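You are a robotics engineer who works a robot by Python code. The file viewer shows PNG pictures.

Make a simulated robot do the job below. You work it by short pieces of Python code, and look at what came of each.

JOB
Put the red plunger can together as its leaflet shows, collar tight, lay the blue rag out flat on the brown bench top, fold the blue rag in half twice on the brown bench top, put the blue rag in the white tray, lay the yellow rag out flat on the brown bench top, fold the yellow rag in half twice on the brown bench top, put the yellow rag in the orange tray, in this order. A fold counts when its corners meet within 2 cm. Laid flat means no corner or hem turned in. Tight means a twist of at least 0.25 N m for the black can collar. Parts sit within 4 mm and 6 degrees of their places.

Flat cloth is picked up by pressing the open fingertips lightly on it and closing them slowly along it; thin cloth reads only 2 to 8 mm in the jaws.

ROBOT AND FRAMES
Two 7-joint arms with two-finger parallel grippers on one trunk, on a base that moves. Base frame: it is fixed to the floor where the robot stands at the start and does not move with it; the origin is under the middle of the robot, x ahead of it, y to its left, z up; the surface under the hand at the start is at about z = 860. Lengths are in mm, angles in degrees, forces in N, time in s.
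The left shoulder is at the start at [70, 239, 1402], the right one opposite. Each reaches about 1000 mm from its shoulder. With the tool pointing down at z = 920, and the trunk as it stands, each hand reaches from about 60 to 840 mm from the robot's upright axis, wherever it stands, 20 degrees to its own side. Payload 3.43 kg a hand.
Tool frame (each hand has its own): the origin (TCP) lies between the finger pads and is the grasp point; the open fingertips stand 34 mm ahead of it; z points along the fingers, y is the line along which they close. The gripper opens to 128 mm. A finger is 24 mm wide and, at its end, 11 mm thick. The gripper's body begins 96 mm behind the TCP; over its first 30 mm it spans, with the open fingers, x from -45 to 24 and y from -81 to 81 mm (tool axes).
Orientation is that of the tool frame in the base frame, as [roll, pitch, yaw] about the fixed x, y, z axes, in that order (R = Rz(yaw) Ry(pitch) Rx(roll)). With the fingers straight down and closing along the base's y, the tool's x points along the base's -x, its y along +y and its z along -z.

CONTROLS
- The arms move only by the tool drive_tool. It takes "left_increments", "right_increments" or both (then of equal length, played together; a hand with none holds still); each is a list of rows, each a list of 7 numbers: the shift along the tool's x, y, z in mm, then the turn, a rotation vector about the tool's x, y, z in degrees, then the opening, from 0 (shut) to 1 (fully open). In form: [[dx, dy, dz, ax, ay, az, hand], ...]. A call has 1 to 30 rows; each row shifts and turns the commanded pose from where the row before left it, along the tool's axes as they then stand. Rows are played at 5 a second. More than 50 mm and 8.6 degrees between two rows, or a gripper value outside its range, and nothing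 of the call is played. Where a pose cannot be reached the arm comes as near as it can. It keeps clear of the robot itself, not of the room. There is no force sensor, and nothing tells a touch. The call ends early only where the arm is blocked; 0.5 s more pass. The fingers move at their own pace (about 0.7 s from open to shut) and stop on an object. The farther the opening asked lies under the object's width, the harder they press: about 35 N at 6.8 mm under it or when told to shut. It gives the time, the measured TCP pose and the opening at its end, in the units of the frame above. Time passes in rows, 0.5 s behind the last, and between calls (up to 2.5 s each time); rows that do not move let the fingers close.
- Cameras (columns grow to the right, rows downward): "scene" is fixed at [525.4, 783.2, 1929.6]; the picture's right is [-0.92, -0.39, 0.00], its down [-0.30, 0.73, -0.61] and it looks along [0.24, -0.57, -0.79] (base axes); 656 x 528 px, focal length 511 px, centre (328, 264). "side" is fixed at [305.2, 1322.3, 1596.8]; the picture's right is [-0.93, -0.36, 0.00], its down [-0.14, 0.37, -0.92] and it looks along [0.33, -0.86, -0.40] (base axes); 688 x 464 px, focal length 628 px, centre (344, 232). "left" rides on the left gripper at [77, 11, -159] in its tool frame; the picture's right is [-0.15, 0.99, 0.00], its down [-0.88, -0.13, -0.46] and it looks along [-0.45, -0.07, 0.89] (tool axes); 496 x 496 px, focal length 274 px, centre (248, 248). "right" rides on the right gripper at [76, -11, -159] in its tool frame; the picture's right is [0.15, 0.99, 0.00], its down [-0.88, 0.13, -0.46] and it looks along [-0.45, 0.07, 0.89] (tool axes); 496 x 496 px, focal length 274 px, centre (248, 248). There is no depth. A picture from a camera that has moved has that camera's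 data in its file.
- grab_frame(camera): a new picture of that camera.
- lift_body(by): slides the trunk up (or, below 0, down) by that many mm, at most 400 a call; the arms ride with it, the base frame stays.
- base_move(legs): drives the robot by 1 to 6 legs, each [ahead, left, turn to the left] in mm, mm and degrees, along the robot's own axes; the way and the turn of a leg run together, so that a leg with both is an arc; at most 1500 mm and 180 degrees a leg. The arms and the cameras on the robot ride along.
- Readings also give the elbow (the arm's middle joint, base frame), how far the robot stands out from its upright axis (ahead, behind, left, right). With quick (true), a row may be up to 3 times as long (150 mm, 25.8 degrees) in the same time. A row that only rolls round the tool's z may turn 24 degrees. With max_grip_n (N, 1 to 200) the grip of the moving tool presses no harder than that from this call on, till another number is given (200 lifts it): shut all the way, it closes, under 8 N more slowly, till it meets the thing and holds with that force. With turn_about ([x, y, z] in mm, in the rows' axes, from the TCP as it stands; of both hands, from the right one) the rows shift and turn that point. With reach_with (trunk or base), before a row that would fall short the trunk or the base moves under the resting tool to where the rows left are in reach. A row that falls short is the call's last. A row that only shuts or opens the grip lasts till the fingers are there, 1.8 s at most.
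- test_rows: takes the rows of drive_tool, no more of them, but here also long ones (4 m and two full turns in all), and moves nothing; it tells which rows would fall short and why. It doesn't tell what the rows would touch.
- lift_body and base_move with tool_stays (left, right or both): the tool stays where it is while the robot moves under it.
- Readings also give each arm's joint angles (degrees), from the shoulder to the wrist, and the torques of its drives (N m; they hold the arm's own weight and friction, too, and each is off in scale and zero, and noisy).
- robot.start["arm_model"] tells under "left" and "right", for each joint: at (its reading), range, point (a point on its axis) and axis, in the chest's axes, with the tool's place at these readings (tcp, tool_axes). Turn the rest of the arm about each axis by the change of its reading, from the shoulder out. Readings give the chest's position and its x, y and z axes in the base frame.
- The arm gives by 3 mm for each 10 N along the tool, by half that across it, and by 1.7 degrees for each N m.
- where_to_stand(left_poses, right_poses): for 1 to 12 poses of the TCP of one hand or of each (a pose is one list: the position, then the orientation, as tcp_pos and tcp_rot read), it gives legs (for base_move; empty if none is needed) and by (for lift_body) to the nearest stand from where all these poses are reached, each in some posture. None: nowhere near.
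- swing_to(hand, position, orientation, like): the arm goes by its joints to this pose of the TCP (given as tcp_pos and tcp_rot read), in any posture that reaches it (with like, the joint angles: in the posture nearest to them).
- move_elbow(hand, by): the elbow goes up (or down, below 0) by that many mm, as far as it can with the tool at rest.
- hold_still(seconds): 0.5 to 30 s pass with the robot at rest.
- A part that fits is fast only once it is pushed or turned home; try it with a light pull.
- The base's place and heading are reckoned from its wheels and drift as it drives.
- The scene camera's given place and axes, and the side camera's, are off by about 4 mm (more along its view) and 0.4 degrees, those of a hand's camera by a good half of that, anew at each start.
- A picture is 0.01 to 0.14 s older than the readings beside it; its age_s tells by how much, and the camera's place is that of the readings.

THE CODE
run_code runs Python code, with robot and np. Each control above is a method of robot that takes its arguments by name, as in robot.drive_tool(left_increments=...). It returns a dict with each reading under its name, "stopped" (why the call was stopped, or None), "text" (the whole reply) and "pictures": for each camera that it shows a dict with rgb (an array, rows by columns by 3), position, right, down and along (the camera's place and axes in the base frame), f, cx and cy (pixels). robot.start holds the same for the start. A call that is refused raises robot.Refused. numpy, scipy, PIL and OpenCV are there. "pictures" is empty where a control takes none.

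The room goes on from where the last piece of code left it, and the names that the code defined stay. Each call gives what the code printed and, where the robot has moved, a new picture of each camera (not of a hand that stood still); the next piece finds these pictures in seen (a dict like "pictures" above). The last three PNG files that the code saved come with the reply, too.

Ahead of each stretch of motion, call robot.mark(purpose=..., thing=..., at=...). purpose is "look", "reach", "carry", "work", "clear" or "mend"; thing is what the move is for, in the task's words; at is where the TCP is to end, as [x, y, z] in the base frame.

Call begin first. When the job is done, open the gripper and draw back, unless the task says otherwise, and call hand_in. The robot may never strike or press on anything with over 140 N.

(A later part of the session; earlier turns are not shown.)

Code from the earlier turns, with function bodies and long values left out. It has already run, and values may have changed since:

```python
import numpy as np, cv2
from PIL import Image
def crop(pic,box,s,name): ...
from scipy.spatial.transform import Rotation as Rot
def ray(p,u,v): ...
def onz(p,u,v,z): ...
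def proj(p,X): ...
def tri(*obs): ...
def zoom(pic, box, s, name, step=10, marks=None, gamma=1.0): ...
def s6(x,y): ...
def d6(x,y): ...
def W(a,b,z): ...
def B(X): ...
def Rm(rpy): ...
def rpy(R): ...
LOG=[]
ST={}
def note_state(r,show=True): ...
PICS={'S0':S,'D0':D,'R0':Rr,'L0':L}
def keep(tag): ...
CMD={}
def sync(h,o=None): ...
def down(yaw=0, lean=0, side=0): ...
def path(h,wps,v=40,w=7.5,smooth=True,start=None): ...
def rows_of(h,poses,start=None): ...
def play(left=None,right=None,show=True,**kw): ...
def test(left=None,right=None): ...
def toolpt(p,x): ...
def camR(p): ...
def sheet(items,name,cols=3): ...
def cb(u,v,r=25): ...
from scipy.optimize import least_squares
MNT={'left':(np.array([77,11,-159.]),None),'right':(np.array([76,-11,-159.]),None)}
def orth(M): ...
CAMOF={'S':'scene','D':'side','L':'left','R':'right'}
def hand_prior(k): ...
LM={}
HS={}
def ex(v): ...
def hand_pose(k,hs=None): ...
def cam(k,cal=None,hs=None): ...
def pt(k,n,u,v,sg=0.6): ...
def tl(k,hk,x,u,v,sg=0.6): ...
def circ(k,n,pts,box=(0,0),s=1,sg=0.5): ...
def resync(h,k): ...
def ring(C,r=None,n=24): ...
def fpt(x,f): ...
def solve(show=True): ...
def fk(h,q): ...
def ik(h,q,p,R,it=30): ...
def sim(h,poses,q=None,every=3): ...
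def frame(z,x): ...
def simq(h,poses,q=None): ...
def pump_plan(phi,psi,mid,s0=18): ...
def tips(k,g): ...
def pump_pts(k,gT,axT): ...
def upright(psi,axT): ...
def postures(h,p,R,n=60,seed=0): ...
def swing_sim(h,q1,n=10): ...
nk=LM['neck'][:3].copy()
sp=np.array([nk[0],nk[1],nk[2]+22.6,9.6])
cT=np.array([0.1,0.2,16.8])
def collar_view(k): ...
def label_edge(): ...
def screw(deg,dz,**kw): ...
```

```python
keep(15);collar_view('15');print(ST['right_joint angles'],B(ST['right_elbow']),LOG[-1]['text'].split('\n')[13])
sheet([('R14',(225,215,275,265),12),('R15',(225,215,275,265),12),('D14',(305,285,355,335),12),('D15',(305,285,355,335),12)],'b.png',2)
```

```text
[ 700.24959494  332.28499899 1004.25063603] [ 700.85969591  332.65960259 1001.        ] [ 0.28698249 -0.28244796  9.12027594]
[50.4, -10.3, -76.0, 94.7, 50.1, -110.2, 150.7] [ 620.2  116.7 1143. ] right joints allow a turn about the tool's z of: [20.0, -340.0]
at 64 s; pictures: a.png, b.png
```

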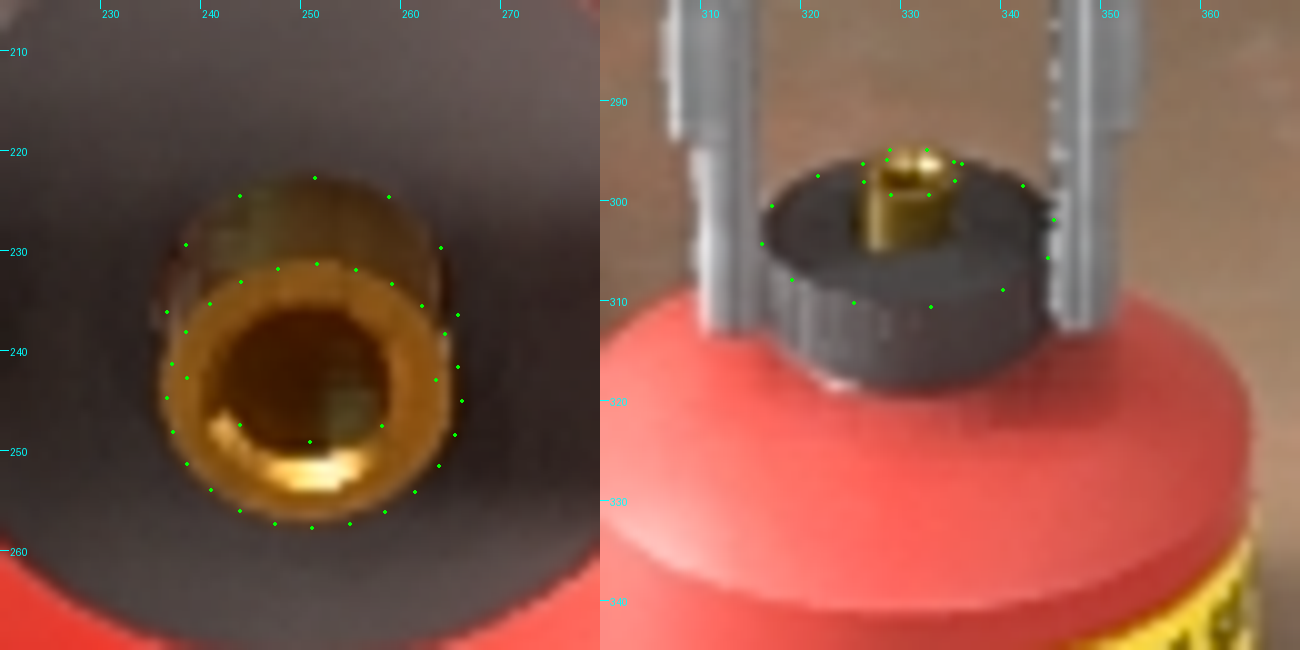

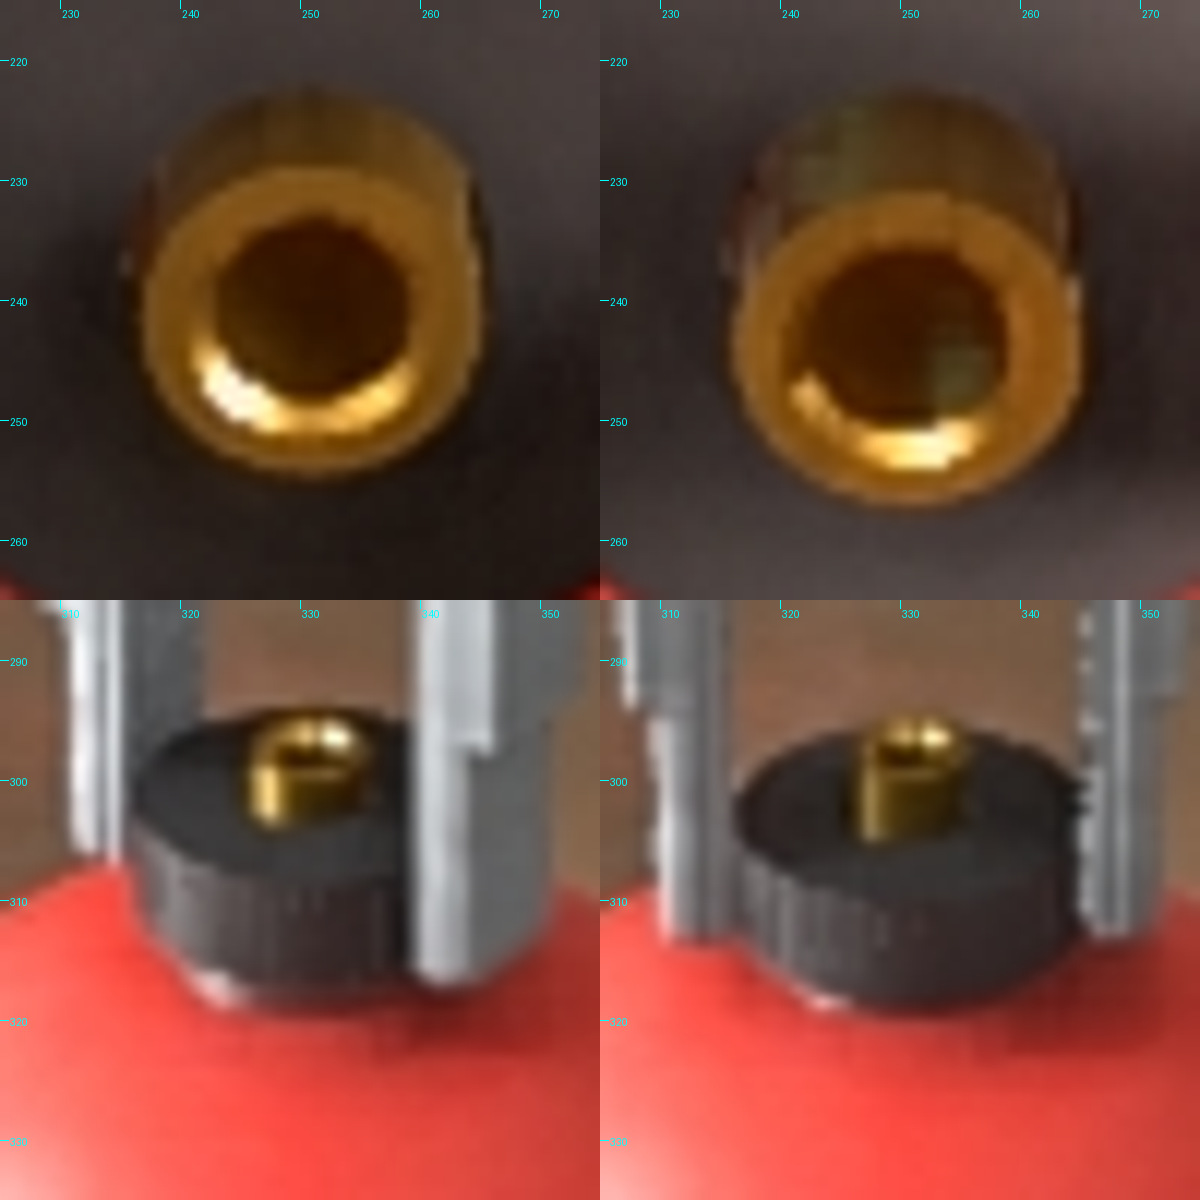

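```python
def regrip(deg,up=3.0,dn=1.5):
    p,R,o=CMD['right'];n=int(np.ceil(deg/23.5))
    ps=[(p,R,.58)]+[(p+np.array([0,0,up*min(1,i/2)]),R@ex([0,0,-deg*i/n]),.58) for i in range(1,n+1)]
    p2,R2,_=ps[-1];ps+=[(p2,R2,.58),(p2,R2,0.0)]
    return play(right=ps)
r=regrip(300)
r=screw(66,2)
for i in range(6):
    if r['stopped'] or r['right_joint torques'][6]>0.28 or abs(label_edge()-336)>1 or r['right_joint angles'][6]>135: break
    r=screw(40,0.3)
```

```text
t 68.8 stopped None
  left [876.3, 514.0, 1130.6] bench [ 779.4  651.6 1130.6] [-179.9, 0.2, 160.3] gap 128.0 q [-54.2, 127.4, 32.3, 109.0, -77.2, 57.7, -147.8] elb [ 539.  821. 1540.]
  right [699.9, 331.5, 1004.6] bench [ 635.6  442.5 1004.6] [-179.6, 0.1, 51.6] gap 57.0 q [81.8, -11.1, -107.5, 94.9, 80.3, -74.8, -132.8] elb [ 706.  124. 1336.]
  err right [-0.8 -1.3  0.6] [0.11 0.4  0.1 ] tq [24.63, 0.05, 9.63, 0.31, -0.32, 0.0, -0.09]
q7 -67.6 pos [699.8, 331.4, 1004.2] cmdz 1002.0 lag -0.2 tq [22.41, -0.16, 7.63, 1.34, -0.11, -0.48, 0.08] gap 56.8 label 336.0 None
q7 -28.5 pos [701.0, 331.6, 1003.8] cmdz 1001.7 lag -0.2 tq [23.02, -0.37, 8.05, 0.83, -0.57, -0.18, 0.08] gap 56.8 label 336.0 None
q7 10.4 pos [701.0, 331.7, 1003.6] cmdz 1001.4 lag -0.3 tq [23.04, -1.78, 8.58, 1.47, 0.04, -0.63, 0.11] gap 56.8 label 336.0 None
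q7 49.1 pos [700.9, 331.7, 1003.3] cmdz 1001.1 lag -0.1 tq [22.24, -2.82, 7.82, 1.34, -0.12, -0.73, 0.11] gap 56.8 label 336.0 None
q7 86.5 pos [700.7, 331.6, 1002.5] cmdz 1000.8 lag 0.0 tq [21.49, -3.4, 7.14, 2.54, -0.14, -0.49, 0.05] gap 56.8 label 336.0 None
q7 124.0 pos [700.8, 331.6, 1002.3] cmdz 1000.5 lag -0.2 tq [20.77, -4.28, 6.65, 3.02, -0.1, -0.6, 0.01] gap 56.8 label 336.0 None
q7 160.2 pos [700.9, 331.5, 1002.1] cmdz 1000.2 lag -0.1 tq [21.25, -5.68, 7.05, 4.93, -0.37, -0.87, 0.05] gap 56.8 label 336.0 None
at 76 s; pictures: scene, right, side
```

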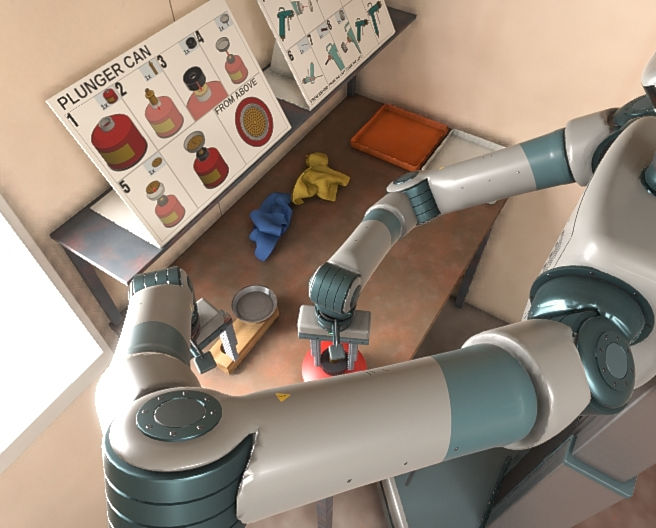

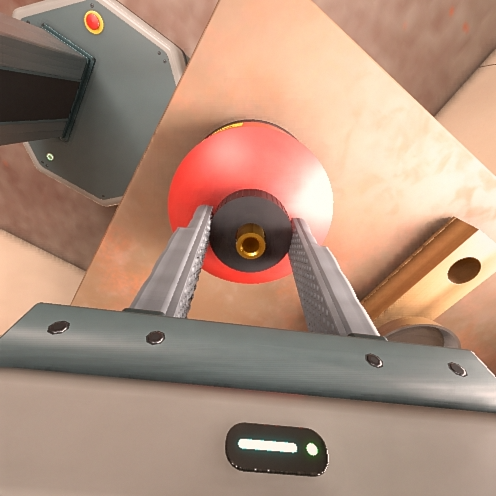

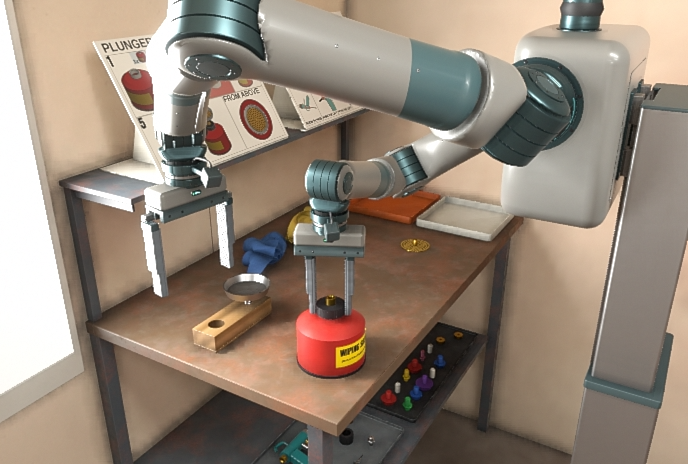

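```python
keep(16)
r=regrip(282,up=1.6)
r=screw(40,1.6)
for i in range(7):
    if r['stopped'] or r['right_joint torques'][6]>0.25 or abs(label_edge()-336)>1 or r['right_joint angles'][6]>135: break
    r=screw(40,0.3)
```

```text
t 80.7 stopped None
  left [876.7, 514.1, 1130.4] bench [ 779.8  651.7 1130.4] [-179.9, 0.2, 160.3] gap 128.0 q [-54.2, 127.4, 32.3, 109.0, -77.2, 57.7, -147.8] elb [ 537.  821. 1542.]
  right [700.8, 331.5, 1002.7] bench [ 636.5  442.6 1002.7] [179.9, -0.1, 27.9] gap 57.0 q [81.0, -11.0, -107.1, 95.1, 79.2, -75.7, -108.9] elb [ 704.  121. 1330.]
  err right [ 0.1 -1.2  0.9] [-0.02 -0.14  0.4 ] tq [24.24, -0.26, 9.12, 1.37, 0.13, -0.31, 0.02]
q7 -69.3 pos [700.8, 331.6, 1002.4] cmdz 1000.2 lag -0.2 tq [22.34, -1.0, 7.19, 1.57, 0.09, -0.27, 0.03] gap 57.0 label 336.0 None
q7 -30.3 pos [700.8, 331.6, 1002.2] cmdz 999.9 lag -0.2 tq [21.31, -1.76, 7.27, 1.96, 0.18, -0.22, 0.04] gap 57.0 label 336.0 None
q7 8.8 pos [700.9, 331.6, 1002.0] cmdz 999.6 lag -0.2 tq [22.45, -1.93, 7.19, 1.08, -0.27, -0.2, 0.0] gap 57.0 label 336.0 None
q7 47.2 pos [701.6, 331.5, 1002.4] cmdz 999.3 lag -0.3 tq [21.35, -3.18, 6.58, 2.69, 0.19, -0.39, 0.01] gap 57.0 label 336.0 None
q7 85.1 pos [701.6, 331.5, 1002.2] cmdz 999.0 lag -0.2 tq [20.78, -4.88, 6.75, 2.43, 0.23, -0.39, 0.08] gap 57.0 label 336.0 None
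q7 122.4 pos [701.5, 331.4, 1001.9] cmdz 998.7 lag -0.3 tq [20.01, -5.63, 6.84, 3.62, 0.17, -0.34, 0.13] gap 57.0 label 336.0 None
q7 158.7 pos [700.9, 333.2, 1000.7] cmdz 998.4 lag -0.2 tq [19.47, -7.3, 6.18, 3.84, 0.29, -0.48, 0.04] gap 57.0 label 336.0 None
at 88 s; pictures: scene, side
```

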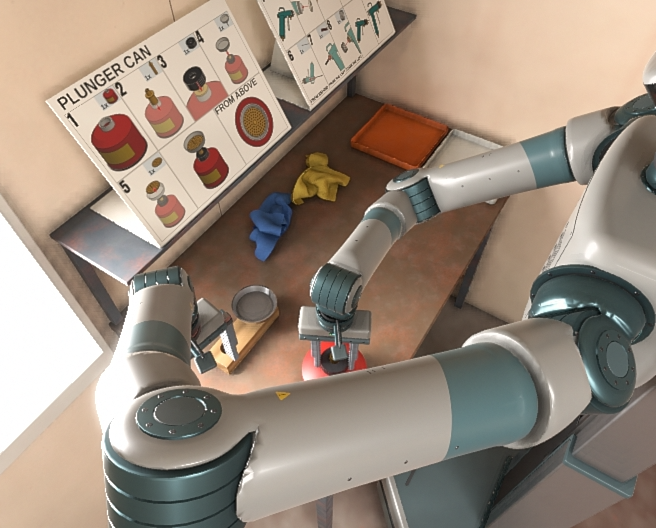

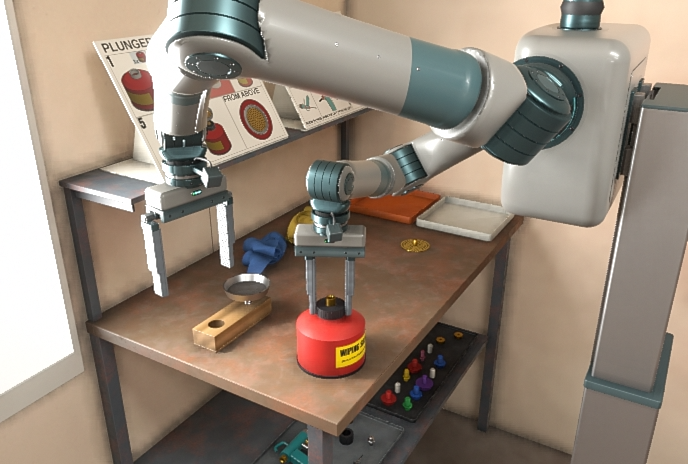

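```python
def grab(tag,cams=('left','right','scene','side')):
    for c in cams:
        t={v:k for k,v in CAMOF.items()}[c]
        p=dict(robot.grab_frame(camera=c)['pictures'][c])
        if c in MNT: p['tcp']=np.array(ST[c+'_tcp_pos']);p['Rt']=Rm(ST[c+'_tcp_rot'])
        PICS[t+str(tag)]=p
grab(17)
sheet([(k,(225,215,275,265),8) for k in('R15','R16','R17')]+[(k,(305,285,355,335),8) for k in('D15','D16','D17')],'a.png',3)
def spig_c(k):
    im=PICS[k]['rgb'][215:270,225:280].astype(float);m=(im[...,0]-im[...,2])
    col=m[:,22:29].mean(1);g=np.diff(col);i=38+np.argmin(g[38:50]);w=-g[i-1:i+2];return 215+i+1+(w[2]-w[0])/w.sum()
def can_w(k):
    im=PICS[k]['rgb'].astype(float);red=(im[...,0]>1.6*im[...,1])
    row=(im[195:205,:,0]-im[195:205,:,1]).mean(0);g=np.diff(row);i=160+np.argmax(g[160:180]);w=g[i-1:i+2];return i+1+(w[2]-w[0])/w.sum()
for k in('R14','R15','R16','R17'): print(k,round(spig_c(k),2),round(can_w(k),2),hand_pose(k)[0].round(1))
zoom(PICS['L17'],(0,60,100,170),8,'b.png')
```

```text
R14 254.06 169.02 [ 700.8  332.8 1007.1]
R15 256.95 168.92 [ 700.2  332.3 1004.3]
R16 258.98 168.06 [ 700.5  331.7 1001.9]
R17 259.84 167.17 [ 700.3  332.9 1000.7]
at 88 s; pictures: a.png, b.png
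```

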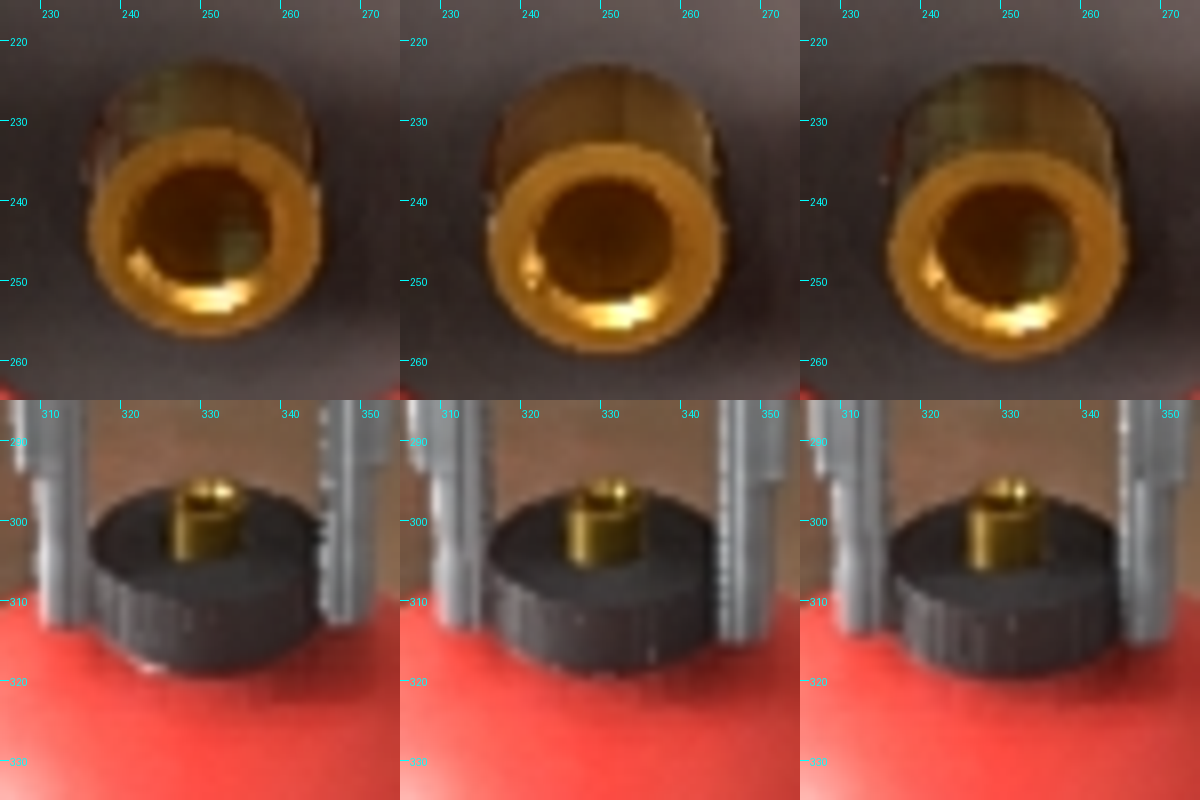

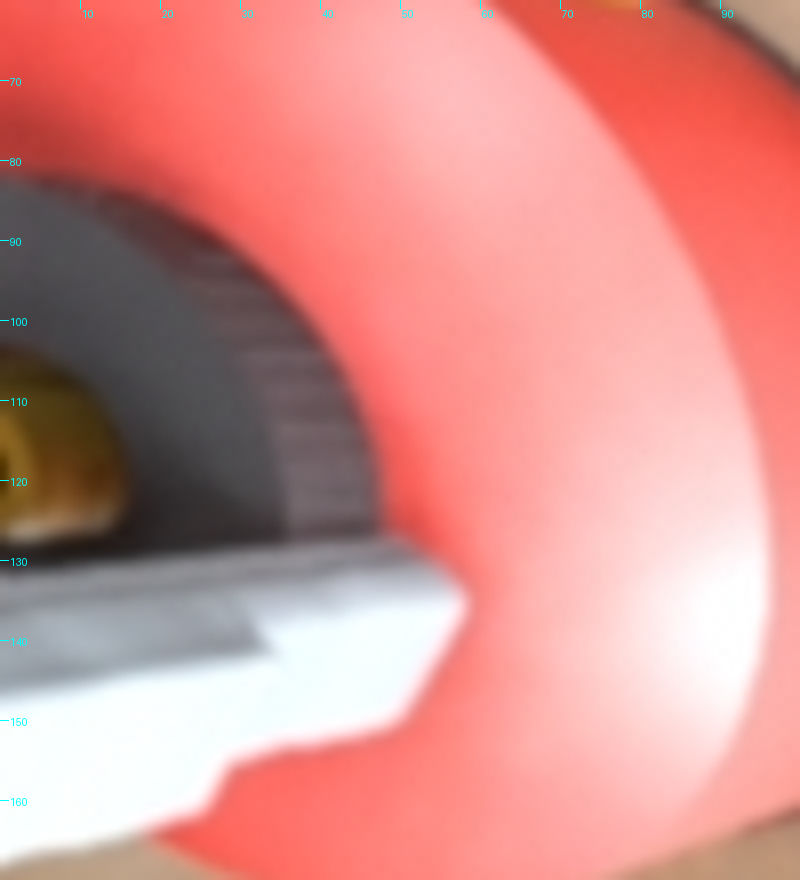

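```python
r=regrip(260,up=2.2)
r=screw(36,1.6)
for i in range(7):
    if r['stopped'] or r['right_joint torques'][6]>0.25 or abs(label_edge()-336)>1 or r['right_joint angles'][6]>135: break
    r=screw(36,0.2)
```

```text
t 92.4 stopped None
  left [876.8, 514.2, 1130.4] bench [ 779.9  651.9 1130.4] [-179.9, 0.2, 160.4] gap 128.0 q [-54.2, 127.4, 32.3, 109.0, -77.3, 57.7, -147.8] elb [ 537.  820. 1543.]
  right [701.0, 333.2, 1000.9] bench [ 636.4  444.3 1000.9] [-179.8, 0.0, 7.7] gap 57.0 q [80.2, -10.7, -106.5, 94.9, 78.9, -76.2, -89.2] elb [ 701.  119. 1322.]
  err right [0.  0.6 0.3] [0.19 0.06 0.2 ] tq [24.45, -0.53, 8.94, 1.61, 0.12, -0.26, -0.01]
q7 -54.1 pos [701.0, 333.2, 1000.7] cmdz 999.0 lag -0.3 tq [23.53, -0.18, 8.38, 0.83, -0.41, -0.46, 0.07] gap 57.0 label 336.0 None
q7 -18.6 pos [700.9, 333.1, 1000.5] cmdz 998.8 lag -0.3 tq [23.55, -1.87, 8.07, 1.64, -0.13, -0.66, 0.03] gap 57.0 label 336.0 None
q7 16.8 pos [700.9, 333.2, 1000.3] cmdz 998.6 lag -0.2 tq [23.1, -3.68, 8.12, 1.87, 0.07, 0.06, 0.12] gap 57.1 label 336.0 None
q7 51.1 pos [701.7, 332.0, 1000.5] cmdz 998.4 lag -0.1 tq [22.41, -3.95, 8.71, 2.19, -0.37, 0.34, 0.01] gap 57.1 label 336.0 None
q7 84.3 pos [701.9, 332.1, 1000.3] cmdz 998.2 lag -1.2 tq [22.3, -5.11, 8.4, 2.34, -0.25, 0.38, 0.55] gap 57.1 label 336.0 None
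at 97 s; pictures: scene, right, side
```

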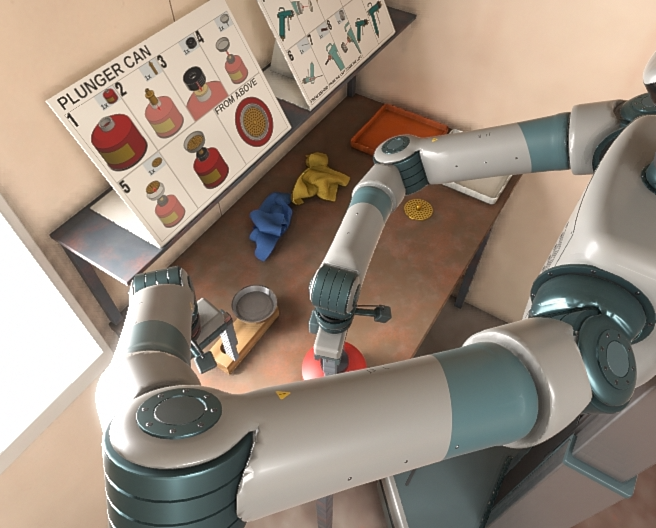

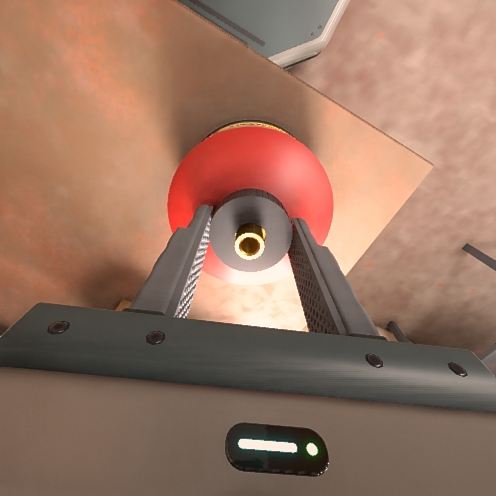

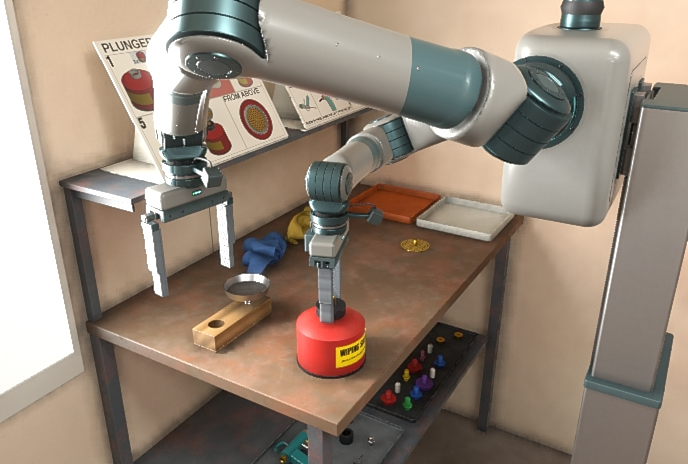

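```python
sc=LM['screen'][:3].copy();pn=LM['pan'][:3].copy()
p_,R_,_=CMD['right']
robot.mark(purpose='clear',thing='black can collar',at=[701,333,1060])
pr1=[(p_,R_,.6)]+path('right',[dict(d=[0,0,55],v=28),dict(p=[695,230,1070],R=down(15),o=.45),dict(p=[sc[0],sc[1]+30,1000],R=down(0),o=.3),dict(p=[sc[0],sc[1],955],v=30)],start=(p_,R_,.6),v=45)
test(right=pr1)
tp=np.array([pn[0]-5,pn[1]+5,1040.])
qT,e=ik('left',[75,45,-85,88,-100,80,-125],tp,down(0));print(qT.round(),e);swing_sim('left',qT,8)
sync('left');test(left=path('left',[dict(p=tp,R=down(0)),dict(p=[pn[0],pn[1],958])]))
```

```text
20 rows: every row is in reach
[  76.   30.  -88.   90. -102.   85. -120.] 0.013624857396875724
tcp [ 778.  650. 1134.] cam [ 703.  675. 1293.] wr [ 776.  650. 1370.] elb [ 539.  821. 1542.]
tcp [ 744.  784. 1154.] cam [ 658.  777. 1309.] wr [ 731.  773. 1390.] elb [ 444.  875. 1537.]
tcp [ 693.  855. 1126.] cam [ 609.  835. 1280.] wr [ 679.  855. 1362.] elb [ 368.  909. 1485.]
tcp [ 664.  857. 1062.] cam [ 585.  844. 1220.] wr [ 652.  884. 1296.] elb [ 333.  920. 1402.]
tcp [673. 798. 994.] cam [ 601.  803. 1156.] wr [ 669.  856. 1223.] elb [ 348.  909. 1315.]
tcp [715. 698. 953.] cam [ 650.  723. 1115.] wr [ 724.  777. 1175.] elb [ 408.  876. 1248.]
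tcp [770. 584. 950.] cam [ 710.  621. 1113.] wr [ 792.  663. 1172.] elb [ 499.  825. 1221.]
tcp [822. 481. 982.] cam [ 762.  513. 1145.] wr [ 846.  532. 1211.] elb [ 596.  757. 1244.]
tcp [ 871.  406. 1040.] cam [ 794.  417. 1199.] wr [ 871.  406. 1276.] elb [ 675.  679. 1313.]
11 rows: left hand would fall short: row 5, 6, 7, 8, 9, 10, 11 (row 5: joint 1, 2 at its end (1 is at the shoulder); short by 25.0 mm and 1.0 degrees; another posture of the arm reaches the last pose; with reach_with the robot looks for a place from which the rows are in reach)
at 97 s; pictures: scene, side
```

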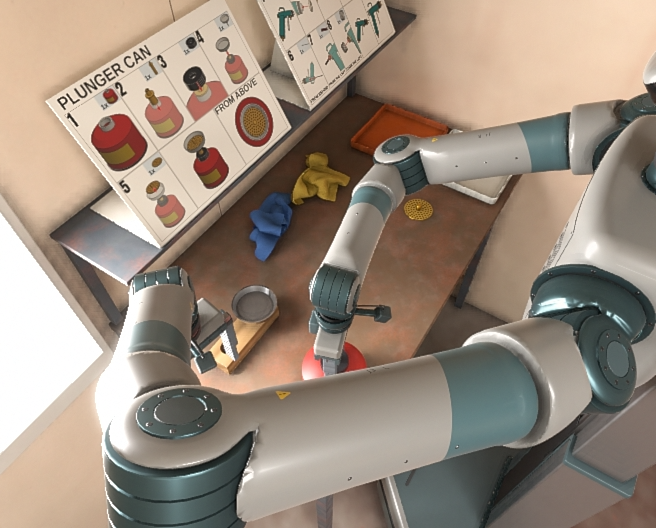

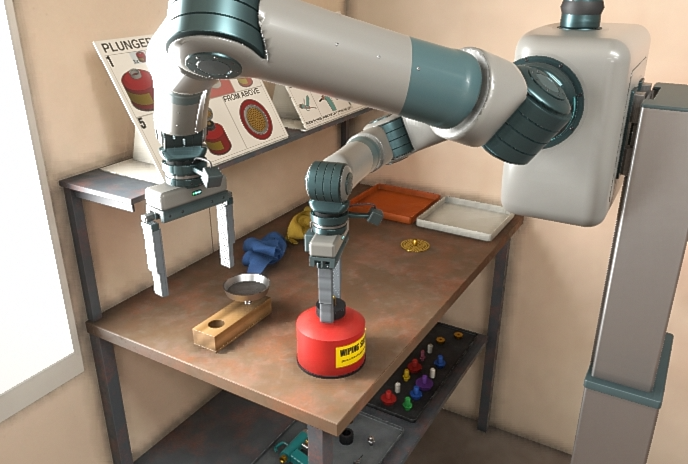

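```python
r=play(right=pr1[:4],max_grip_n=200) if False else None
robot.mark(purpose='reach',thing='brass screen of the plunger can',at=[round(sc[0]),round(sc[1]),900])
r=play(right=pr1,max_grip_n=200)
robot.mark(purpose='reach',thing='steel pan of the plunger can',at=[931,252,958])
tp=W(835,440,1105)
qT,e=ik('left',[80,35,-85,95,-100,90,-120],tp,down(0));print(qT.round(),e);swing_sim('left',qT,6)
r=note_state(robot.swing_to(hand='left',position=tp.tolist(),orientation=rpy(down(0)).tolist(),like=qT.round(1).tolist()))
CMD['left']=[tp,down(0),1.0]
```

```text
t 103.1 stopped None
  left [875.0, 511.9, 1131.2] bench [ 778.5  649.3 1131.2] [180.0, 0.2, 160.3] gap 128.0 q [-54.5, 127.3, 32.3, 108.8, -77.3, 57.5, -148.1] elb [ 540.  821. 1542.]
  right [678.2, -260.4, 955.2] bench [ 711.9 -144.9  955.2] [179.9, -0.3, 170.8] gap 38.5 q [59.1, 65.0, -85.1, 111.2, 69.3, -73.5, 48.1] elb [ 474. -363. 1301.]
  err right [ 1.4 -1.3  0.2] [0.1 0.3 0.3] tq [17.34, 12.17, 8.38, 2.52, -0.15, 0.13, 0.07]
[  79.   38.  -85.  101.  -98.   90. -117.] 0.0011785787794417826
tcp [ 777.  648. 1134.] cam [ 703.  673. 1292.] wr [ 776.  648. 1370.] elb [ 539.  818. 1543.]
tcp [ 725.  798. 1161.] cam [ 640.  786. 1315.] wr [ 713.  787. 1396.] elb [ 418.  882. 1533.]
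tcp [ 670.  841. 1115.] cam [ 589.  826. 1271.] wr [ 659.  856. 1350.] elb [ 342.  914. 1452.]
tcp [ 671.  783. 1044.] cam [ 597.  789. 1205.] wr [ 667.  837. 1274.] elb [ 345.  912. 1345.]
tcp [ 722.  663. 1012.] cam [ 655.  693. 1173.] wr [ 732.  740. 1234.] elb [ 424.  876. 1268.]
tcp [ 783.  534. 1037.] cam [ 721.  569. 1198.] wr [ 805.  594. 1264.] elb [ 545.  811. 1264.]
tcp [ 835.  440. 1105.] cam [ 758.  451. 1264.] wr [ 835.  440. 1341.] elb [ 652.  725. 1343.]
t 110.6 stopped None
  left [895.0, 295.1, 1105.5] bench [ 834.   438.8 1105.5] [-180.0, -0.2, 170.5] gap 128.0 q [79.6, 38.0, -83.9, 101.6, -98.0, 91.2, -116.7] elb [ 650.  727. 1339.]
  right [677.9, -260.5, 955.0] bench [ 711.6 -145.   955. ] [179.8, -0.3, 170.8] gap 38.5 q [59.4, 65.2, -84.9, 111.8, 69.5, -74.0, 48.3] elb [ 474. -365. 1297.]
at 111 s; pictures: scene, right, left, side
```

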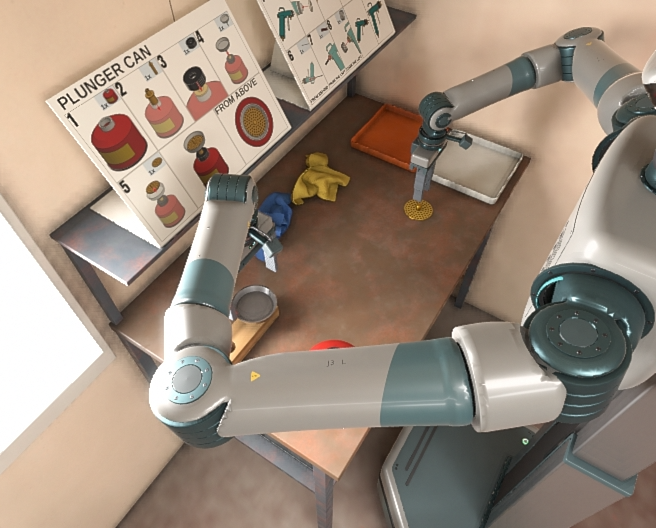

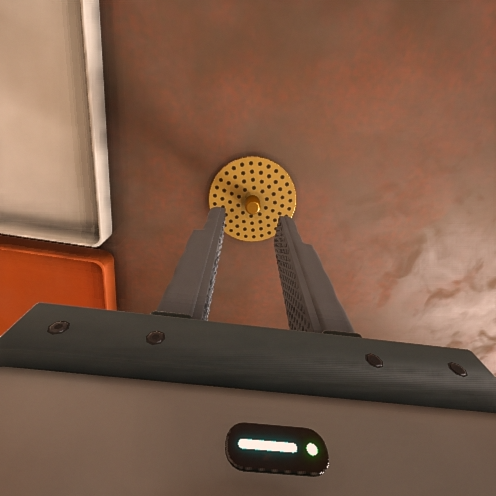

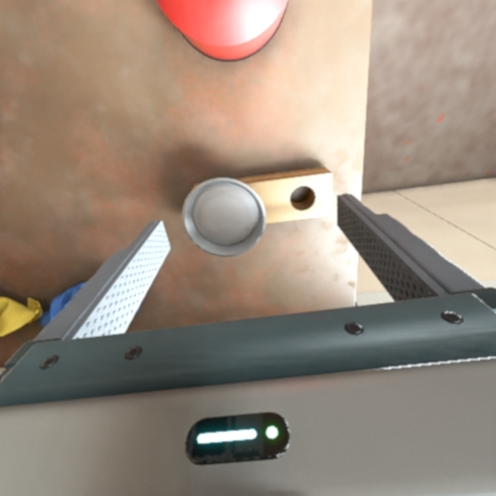

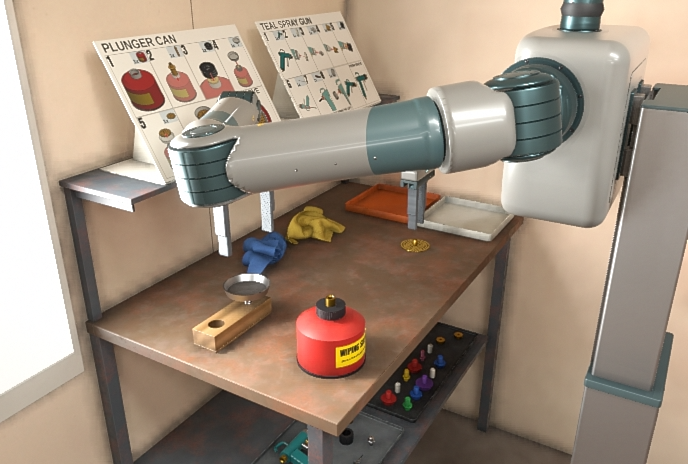

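```python
keep(18)
zoom(PICS['L18'],(170,165,280,265),9,'a.png',marks=proj(cam('L18'),ring(LM['pan'])))
zoom(PICS['R18'],(200,148,305,250),9,'b.png',marks=proj(cam('R18'),np.vstack([ring(LM['screen']),ring(LM['screen']+[0,0,15,0],6,8)])))
im1=zoom(PICS['D18'],(215,265,280,320),10,None,marks=proj(cam('D18'),ring(LM['pan'])))
im2=zoom(PICS['D18'],(395,220,435,260),14,None,marks=proj(cam('D18'),np.vstack([ring(LM['screen'],n=8),ring(LM['screen']+[0,0,15,0],6,4)])))
o=Image.new('RGB',(1210,560));o.paste(im1,(0,0));o.paste(im2,(650,0));o.save('c.png')
```

```text
at 111 s; pictures: a.png, b.png, c.png
```

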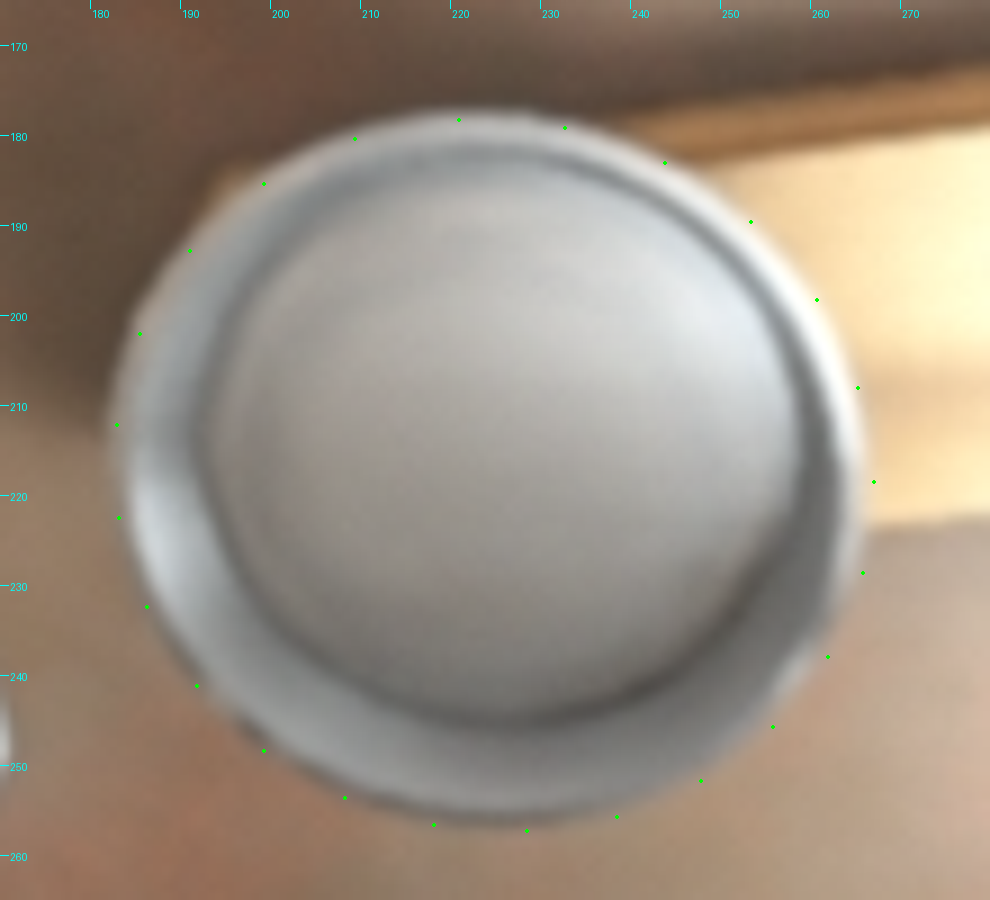

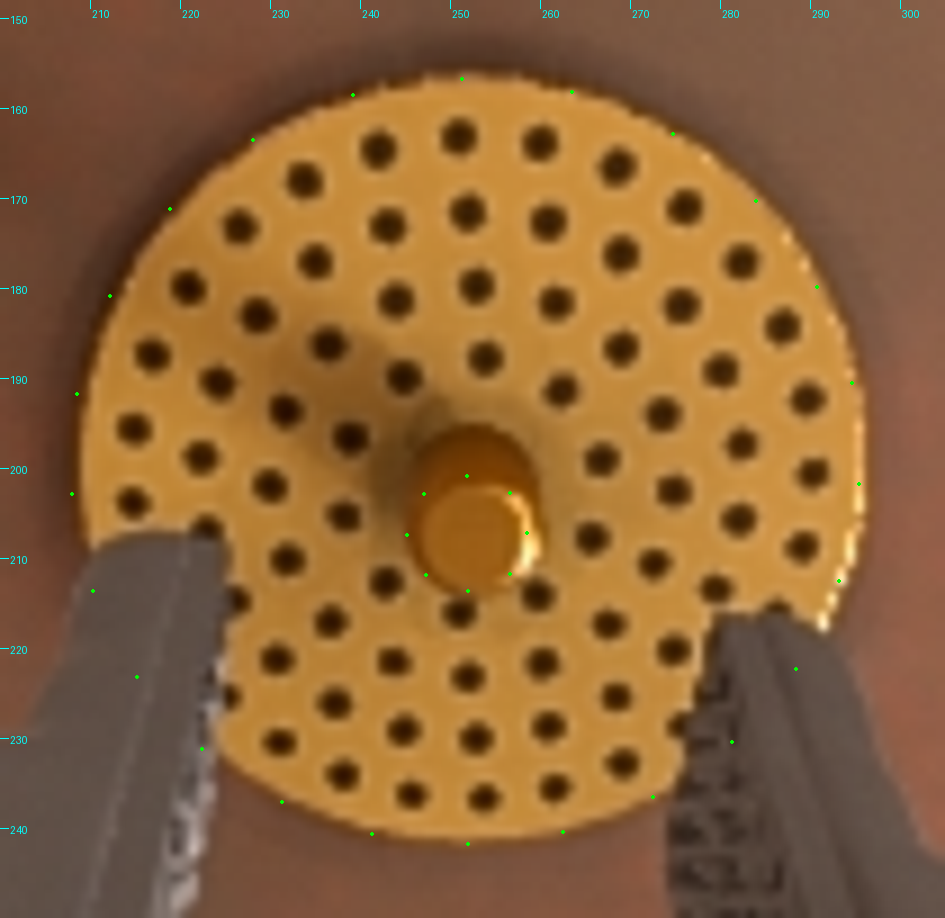

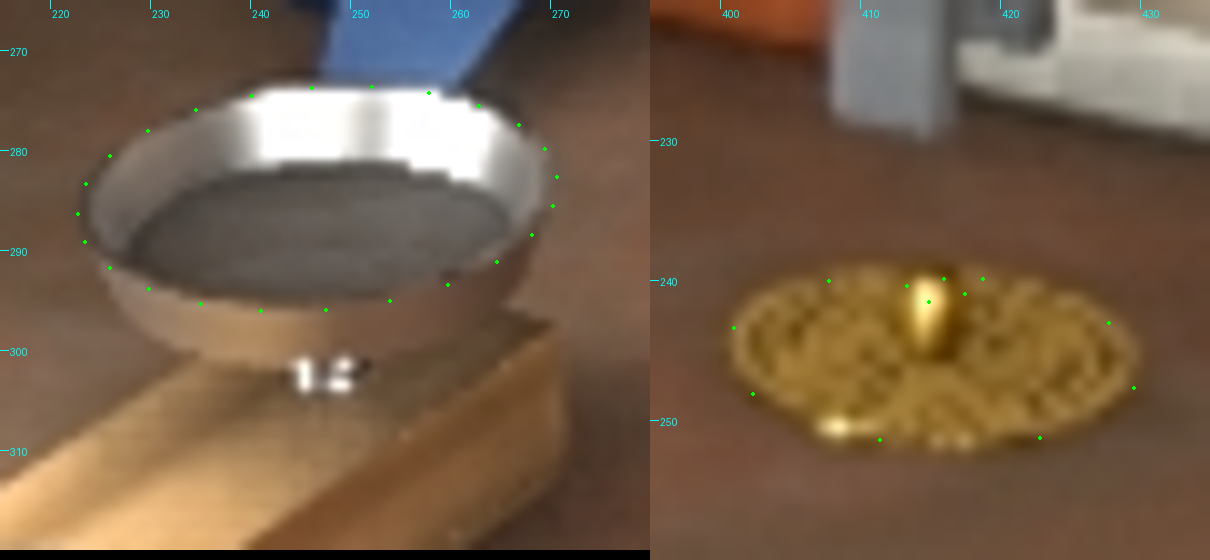

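```python
circ('L18','pan',[(108,450),(470,108),(868,480),(500,826),(205,225),(750,210),(225,720),(770,720)],(170,165),9)
circ('R18','screen',[(80,450),(470,73),(865,460),(470,841),(190,190),(750,190),(280,797),(660,790)],(200,148),9,sg=.4)
solve(False);print(LM['pan'],LM['screen'],HS['L18'],HS['R18'])
sc=LM['screen'][:3].copy();pn=LM['pan'][:3].copy()
resync('left','L18');resync('right','R18')
pl=path('left',[dict(p=[pn[0],pn[1],1010],R=down(0),v=36),dict(p=[pn[0],pn[1],pn[2]+12],v=18)])
pr=path('right',[dict(p=[sc[0],sc[1],920],R=down(0),o=.22,v=12),dict(p=[sc[0],sc[1],sc[2]+36.5],v=8)])
r=play(left=pl,right=pr)
```

```text
[930.52764329 251.62111413 944.03179285  52.47183918] [ 676.80793874 -258.66125465  860.38548105   41.45679154] [ 0.73312248 -0.00267101 -0.04042874  0.00977384 -0.01704855  0.00555662] [ 1.25216178e-01 -2.76762022e-01  1.58000862e-01 -3.85429566e-03
  1.63821962e-03 -1.48468604e-05]
t 112.8 stopped None
  left [931.3, 252.4, 954.0] bench [876.9 402.6 954. ] [179.8, 0.1, 170.5] gap 128.0 q [69.2, 28.0, -88.8, 83.0, -107.6, 79.4, -123.2] elb [ 665.  660. 1266.]
  right [678.8, -257.9, 897.3] bench [ 712.1 -142.3  897.3] [180.0, 0.0, 170.7] gap 28.5 q [54.6, 62.0, -86.9, 106.4, 64.8, -68.1, 48.3] elb [ 480. -352. 1273.]
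  err left [ 0.6  0.9 -2. ] [ 0.2 -0.1  0. ] tq [18.52, 3.13, 13.0, 3.01, -0.09, -0.18, -0.01]
  err right [1.8 1.1 0.4] [-0.  -0.   0.2] tq [16.78, 13.77, 7.58, 3.17, -0.08, 0.13, 0.04]
at 113 s; pictures: scene, right, left, side
```

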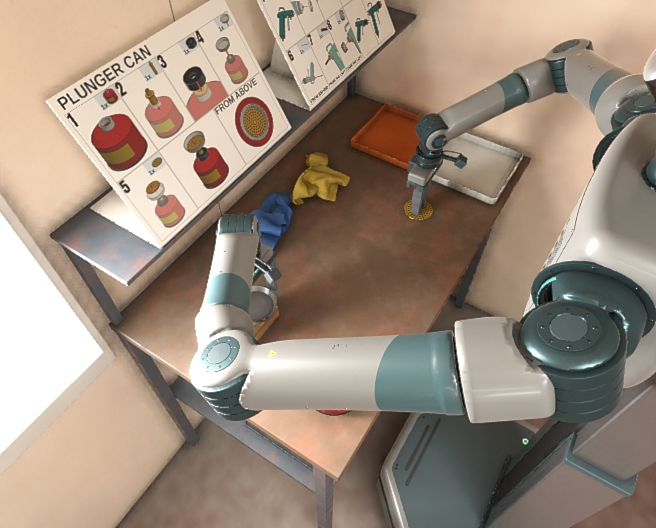

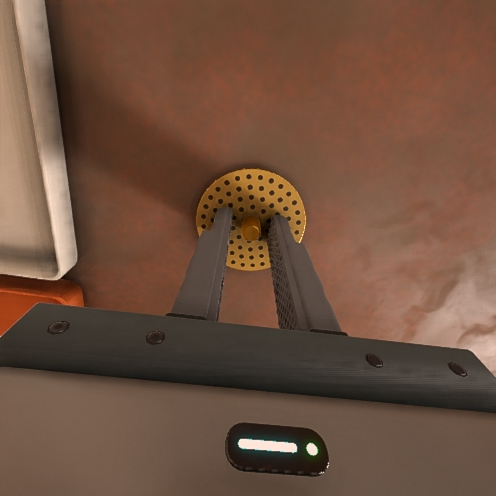

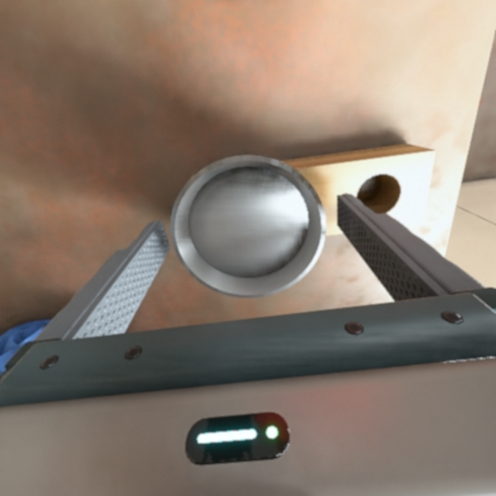

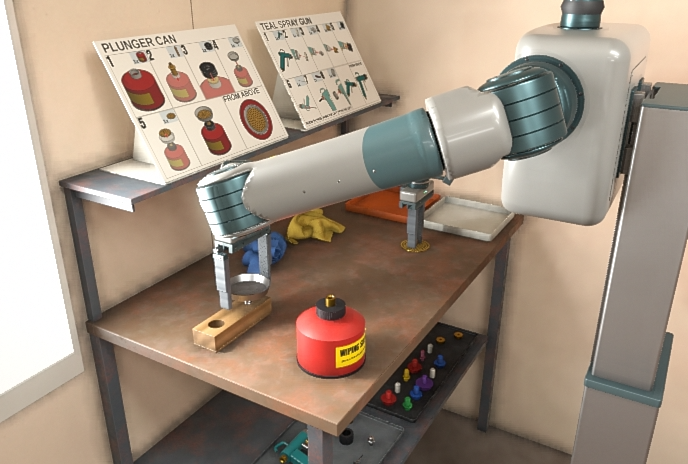

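```python
keep(19)
def autocirc(k,C,n=48,rng=3.0,c=None,skip=None):
    # edge points near the projected circle C
    c=c or cam(k);im=PICS[k]['rgb'].astype(np.float32);uv=proj(c,ring(C,n=n));ce=proj(c,C[:3]);out=[]
    from scipy.ndimage import map_coordinates as mc
    for q in uv:
        d=(q-ce)/np.linalg.norm(q-ce);s=np.arange(-rng,rng+.01,.25);P_=q+s[:,None]*d
        if skip and skip(q): continue
        v=np.stack([mc(im[...,j],[P_[:,1]-.5,P_[:,0]-.5],order=1) for j in range(3)],1)
        g=np.linalg.norm(v[4:]-v[:-4],axis=1);i=np.argmax(g);out.append(P_[i+2])
    return np.array(out)
def fitcirc(k,C,pts,fix_r=True):
    c=cam(k)
    def f(x):
        z=C[2]+x[2];X=np.array([onz(c,u_,v_,z) for u_,v_ in pts]);return np.append(np.linalg.norm(X[:,:2]-C[:2]-x[:2],axis=1)-C[3],x[2]*0.3)
    s=least_squares(f,np.zeros(3),loss='soft_l1',f_scale=.3);return C[:3]+s.x,np.abs(s.fun).mean()
pts=autocirc('L19',LM['pan']);C,e=fitcirc('L19',LM['pan'],pts);hp,hR=hand_pose('L19');pT=hR.T@(C-hp);print('pan in tool',pT,e)
pts=autocirc('R19',LM['screen'],skip=lambda q:q[1]>225);C,e=fitcirc('R19',LM['screen'],pts);hp,hR=hand_pose('R19');sT=hR.T@(C-hp);print('screen in tool',sT,e)
p_,R_,_=CMD['left'];p2=p_+R_@[0,np.clip(pT[1],-2,2),0];q_,Q_,_=CMD['right']
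r=play(left=[(p2,R_,.88),(p2,R_,0.0)],right=[(q_,Q_,.16),(q_,Q_,0.0)])
robot.mark(purpose='carry',thing='steel pan onto the pump',at=[700,333,1058])
if ST['left_finger_gap']>95 and ST['right_finger_gap']>8:
    r=play(left=path('left',[dict(d=[0,0,20],v=8),dict(d=[0,0,50],v=17)]),right=path('right',[dict(d=[0,0,20],v=8),dict(d=[0,0,50],v=17)]))
```

```text
pan in tool [-0.16569132 -1.19599475 11.44529005] 0.5411056244871167
screen in tool [ 0.95011244  0.09790018 35.80161401] 0.14889704444585636
t 113.8 stopped None
  left [930.9, 251.0, 956.1] bench [876.7 401.2 956.1] [179.9, 0.1, 170.5] gap 103.0 q [69.1, 28.0, -88.8, 83.1, -107.7, 79.3, -123.1] elb [ 668.  661. 1266.]
  right [678.5, -258.3, 897.3] bench [ 711.8 -142.8  897.3] [180.0, 0.0, 170.8] gap 12.6 q [54.6, 62.0, -86.9, 106.5, 64.8, -68.1, 48.3] elb [ 480. -352. 1270.]
  err left [0.5 0.6 0.1] [ 0.1 -0.1  0. ] tq [18.11, 3.86, 13.45, 3.55, 0.05, -0.31, -0.09]
  err right [1.6 0.6 0.4] [ 0.  -0.   0.3] tq [17.51, 14.07, 7.46, 2.52, -0.09, 0.16, 0.0]
t 116.2 stopped None
  left [930.5, 251.3, 1025.2] bench [ 876.3  401.4 1025.2] [179.9, 0.0, 170.6] gap 103.0 q [74.3, 29.9, -86.7, 88.5, -103.7, 84.9, -120.9] elb [ 673.  675. 1299.]
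  right [677.1, -258.6, 965.7] bench [ 710.5 -143.3  965.7] [179.9, -0.1, 170.7] gap 12.6 q [60.6, 65.6, -85.3, 113.1, 69.7, -74.5, 49.2] elb [ 475. -365. 1307.]
  err left [ 0.   0.9 -0.8] [0.1 0.  0.1] tq [18.85, 3.23, 14.28, 2.63, 0.01, -0.17, -0.14]
  err right [ 0.3  0.1 -1.2] [0.1 0.1 0.2] tq [18.13, 11.65, 8.85, 2.23, 0.03, 0.1, -0.07]
at 116 s; pictures: scene, right, left, side
```

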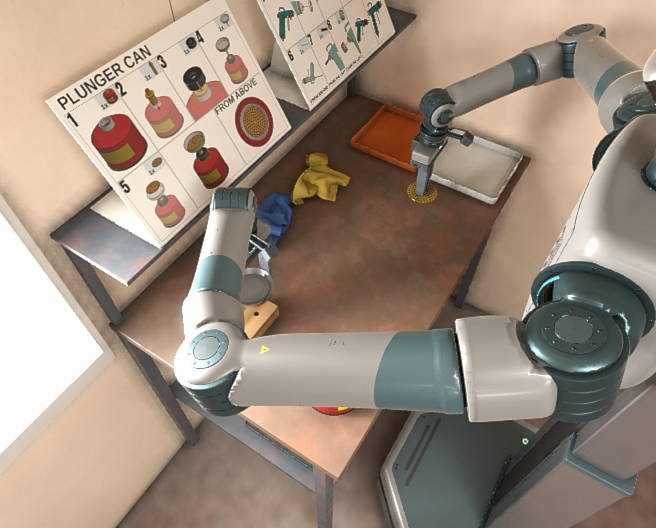

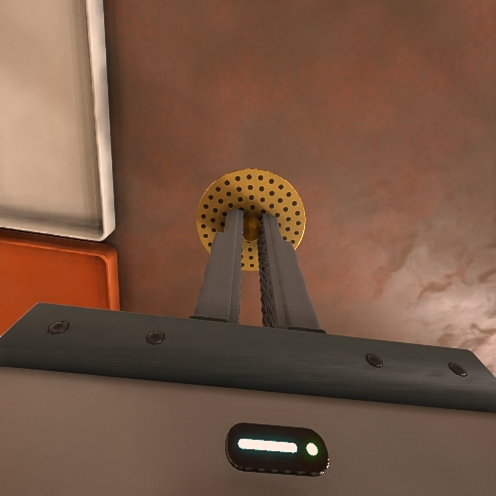

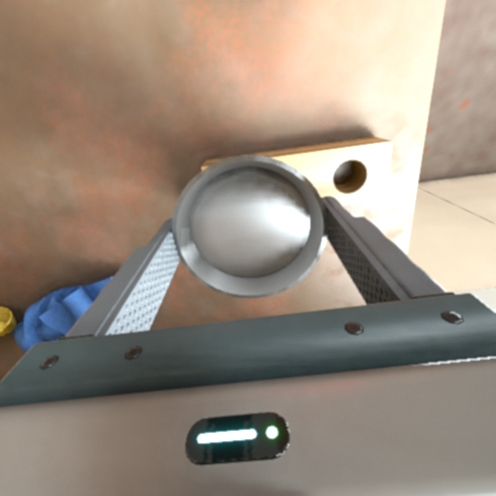

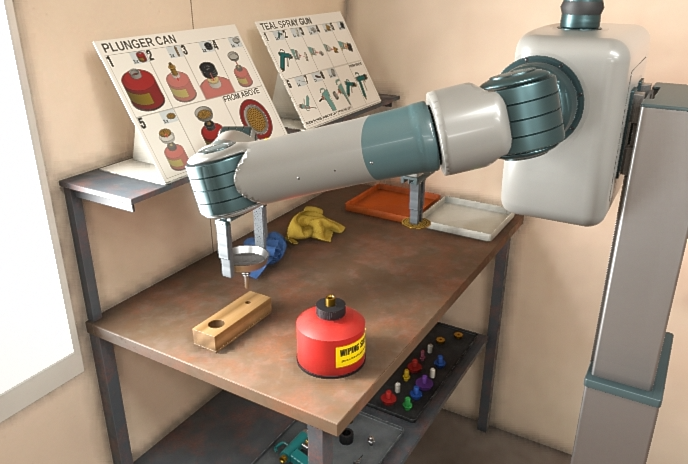

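```python
keep(20)
hp,hR=hand_pose('L20');C0=np.append(hp+hR@[0,0,11.5],52.4)
pts=autocirc('L20',C0,skip=lambda q:abs(q[0]-250)>70);C,e=fitcirc('L20',C0,pts);pT=hR.T@(C-hp);print(pT,e)
ax=np.array([C-[0,0,d] for d in(0,20,30,40,50,60,70,80,90)])
zoom(PICS['D20'],(215,235,280,315),12,'a.png',marks=proj(cam('D20'),np.vstack([ring(np.append(C,52.4)),ax])))
zoom(PICS['L20'],(165,145,335,305),6,'b.png',marks=np.vstack([proj(cam('L20'),np.vstack([ring(np.append(C,52.4)),ring(np.append(C-[0,0,17],43))]))]))
zoom(PICS['R20'],(400,150,496,330),5,'c.png')
```

```text
[-0.63880998 -0.30441085 15.09437526] 0.7365986153069215
at 116 s; pictures: a.png, b.png, c.png
```

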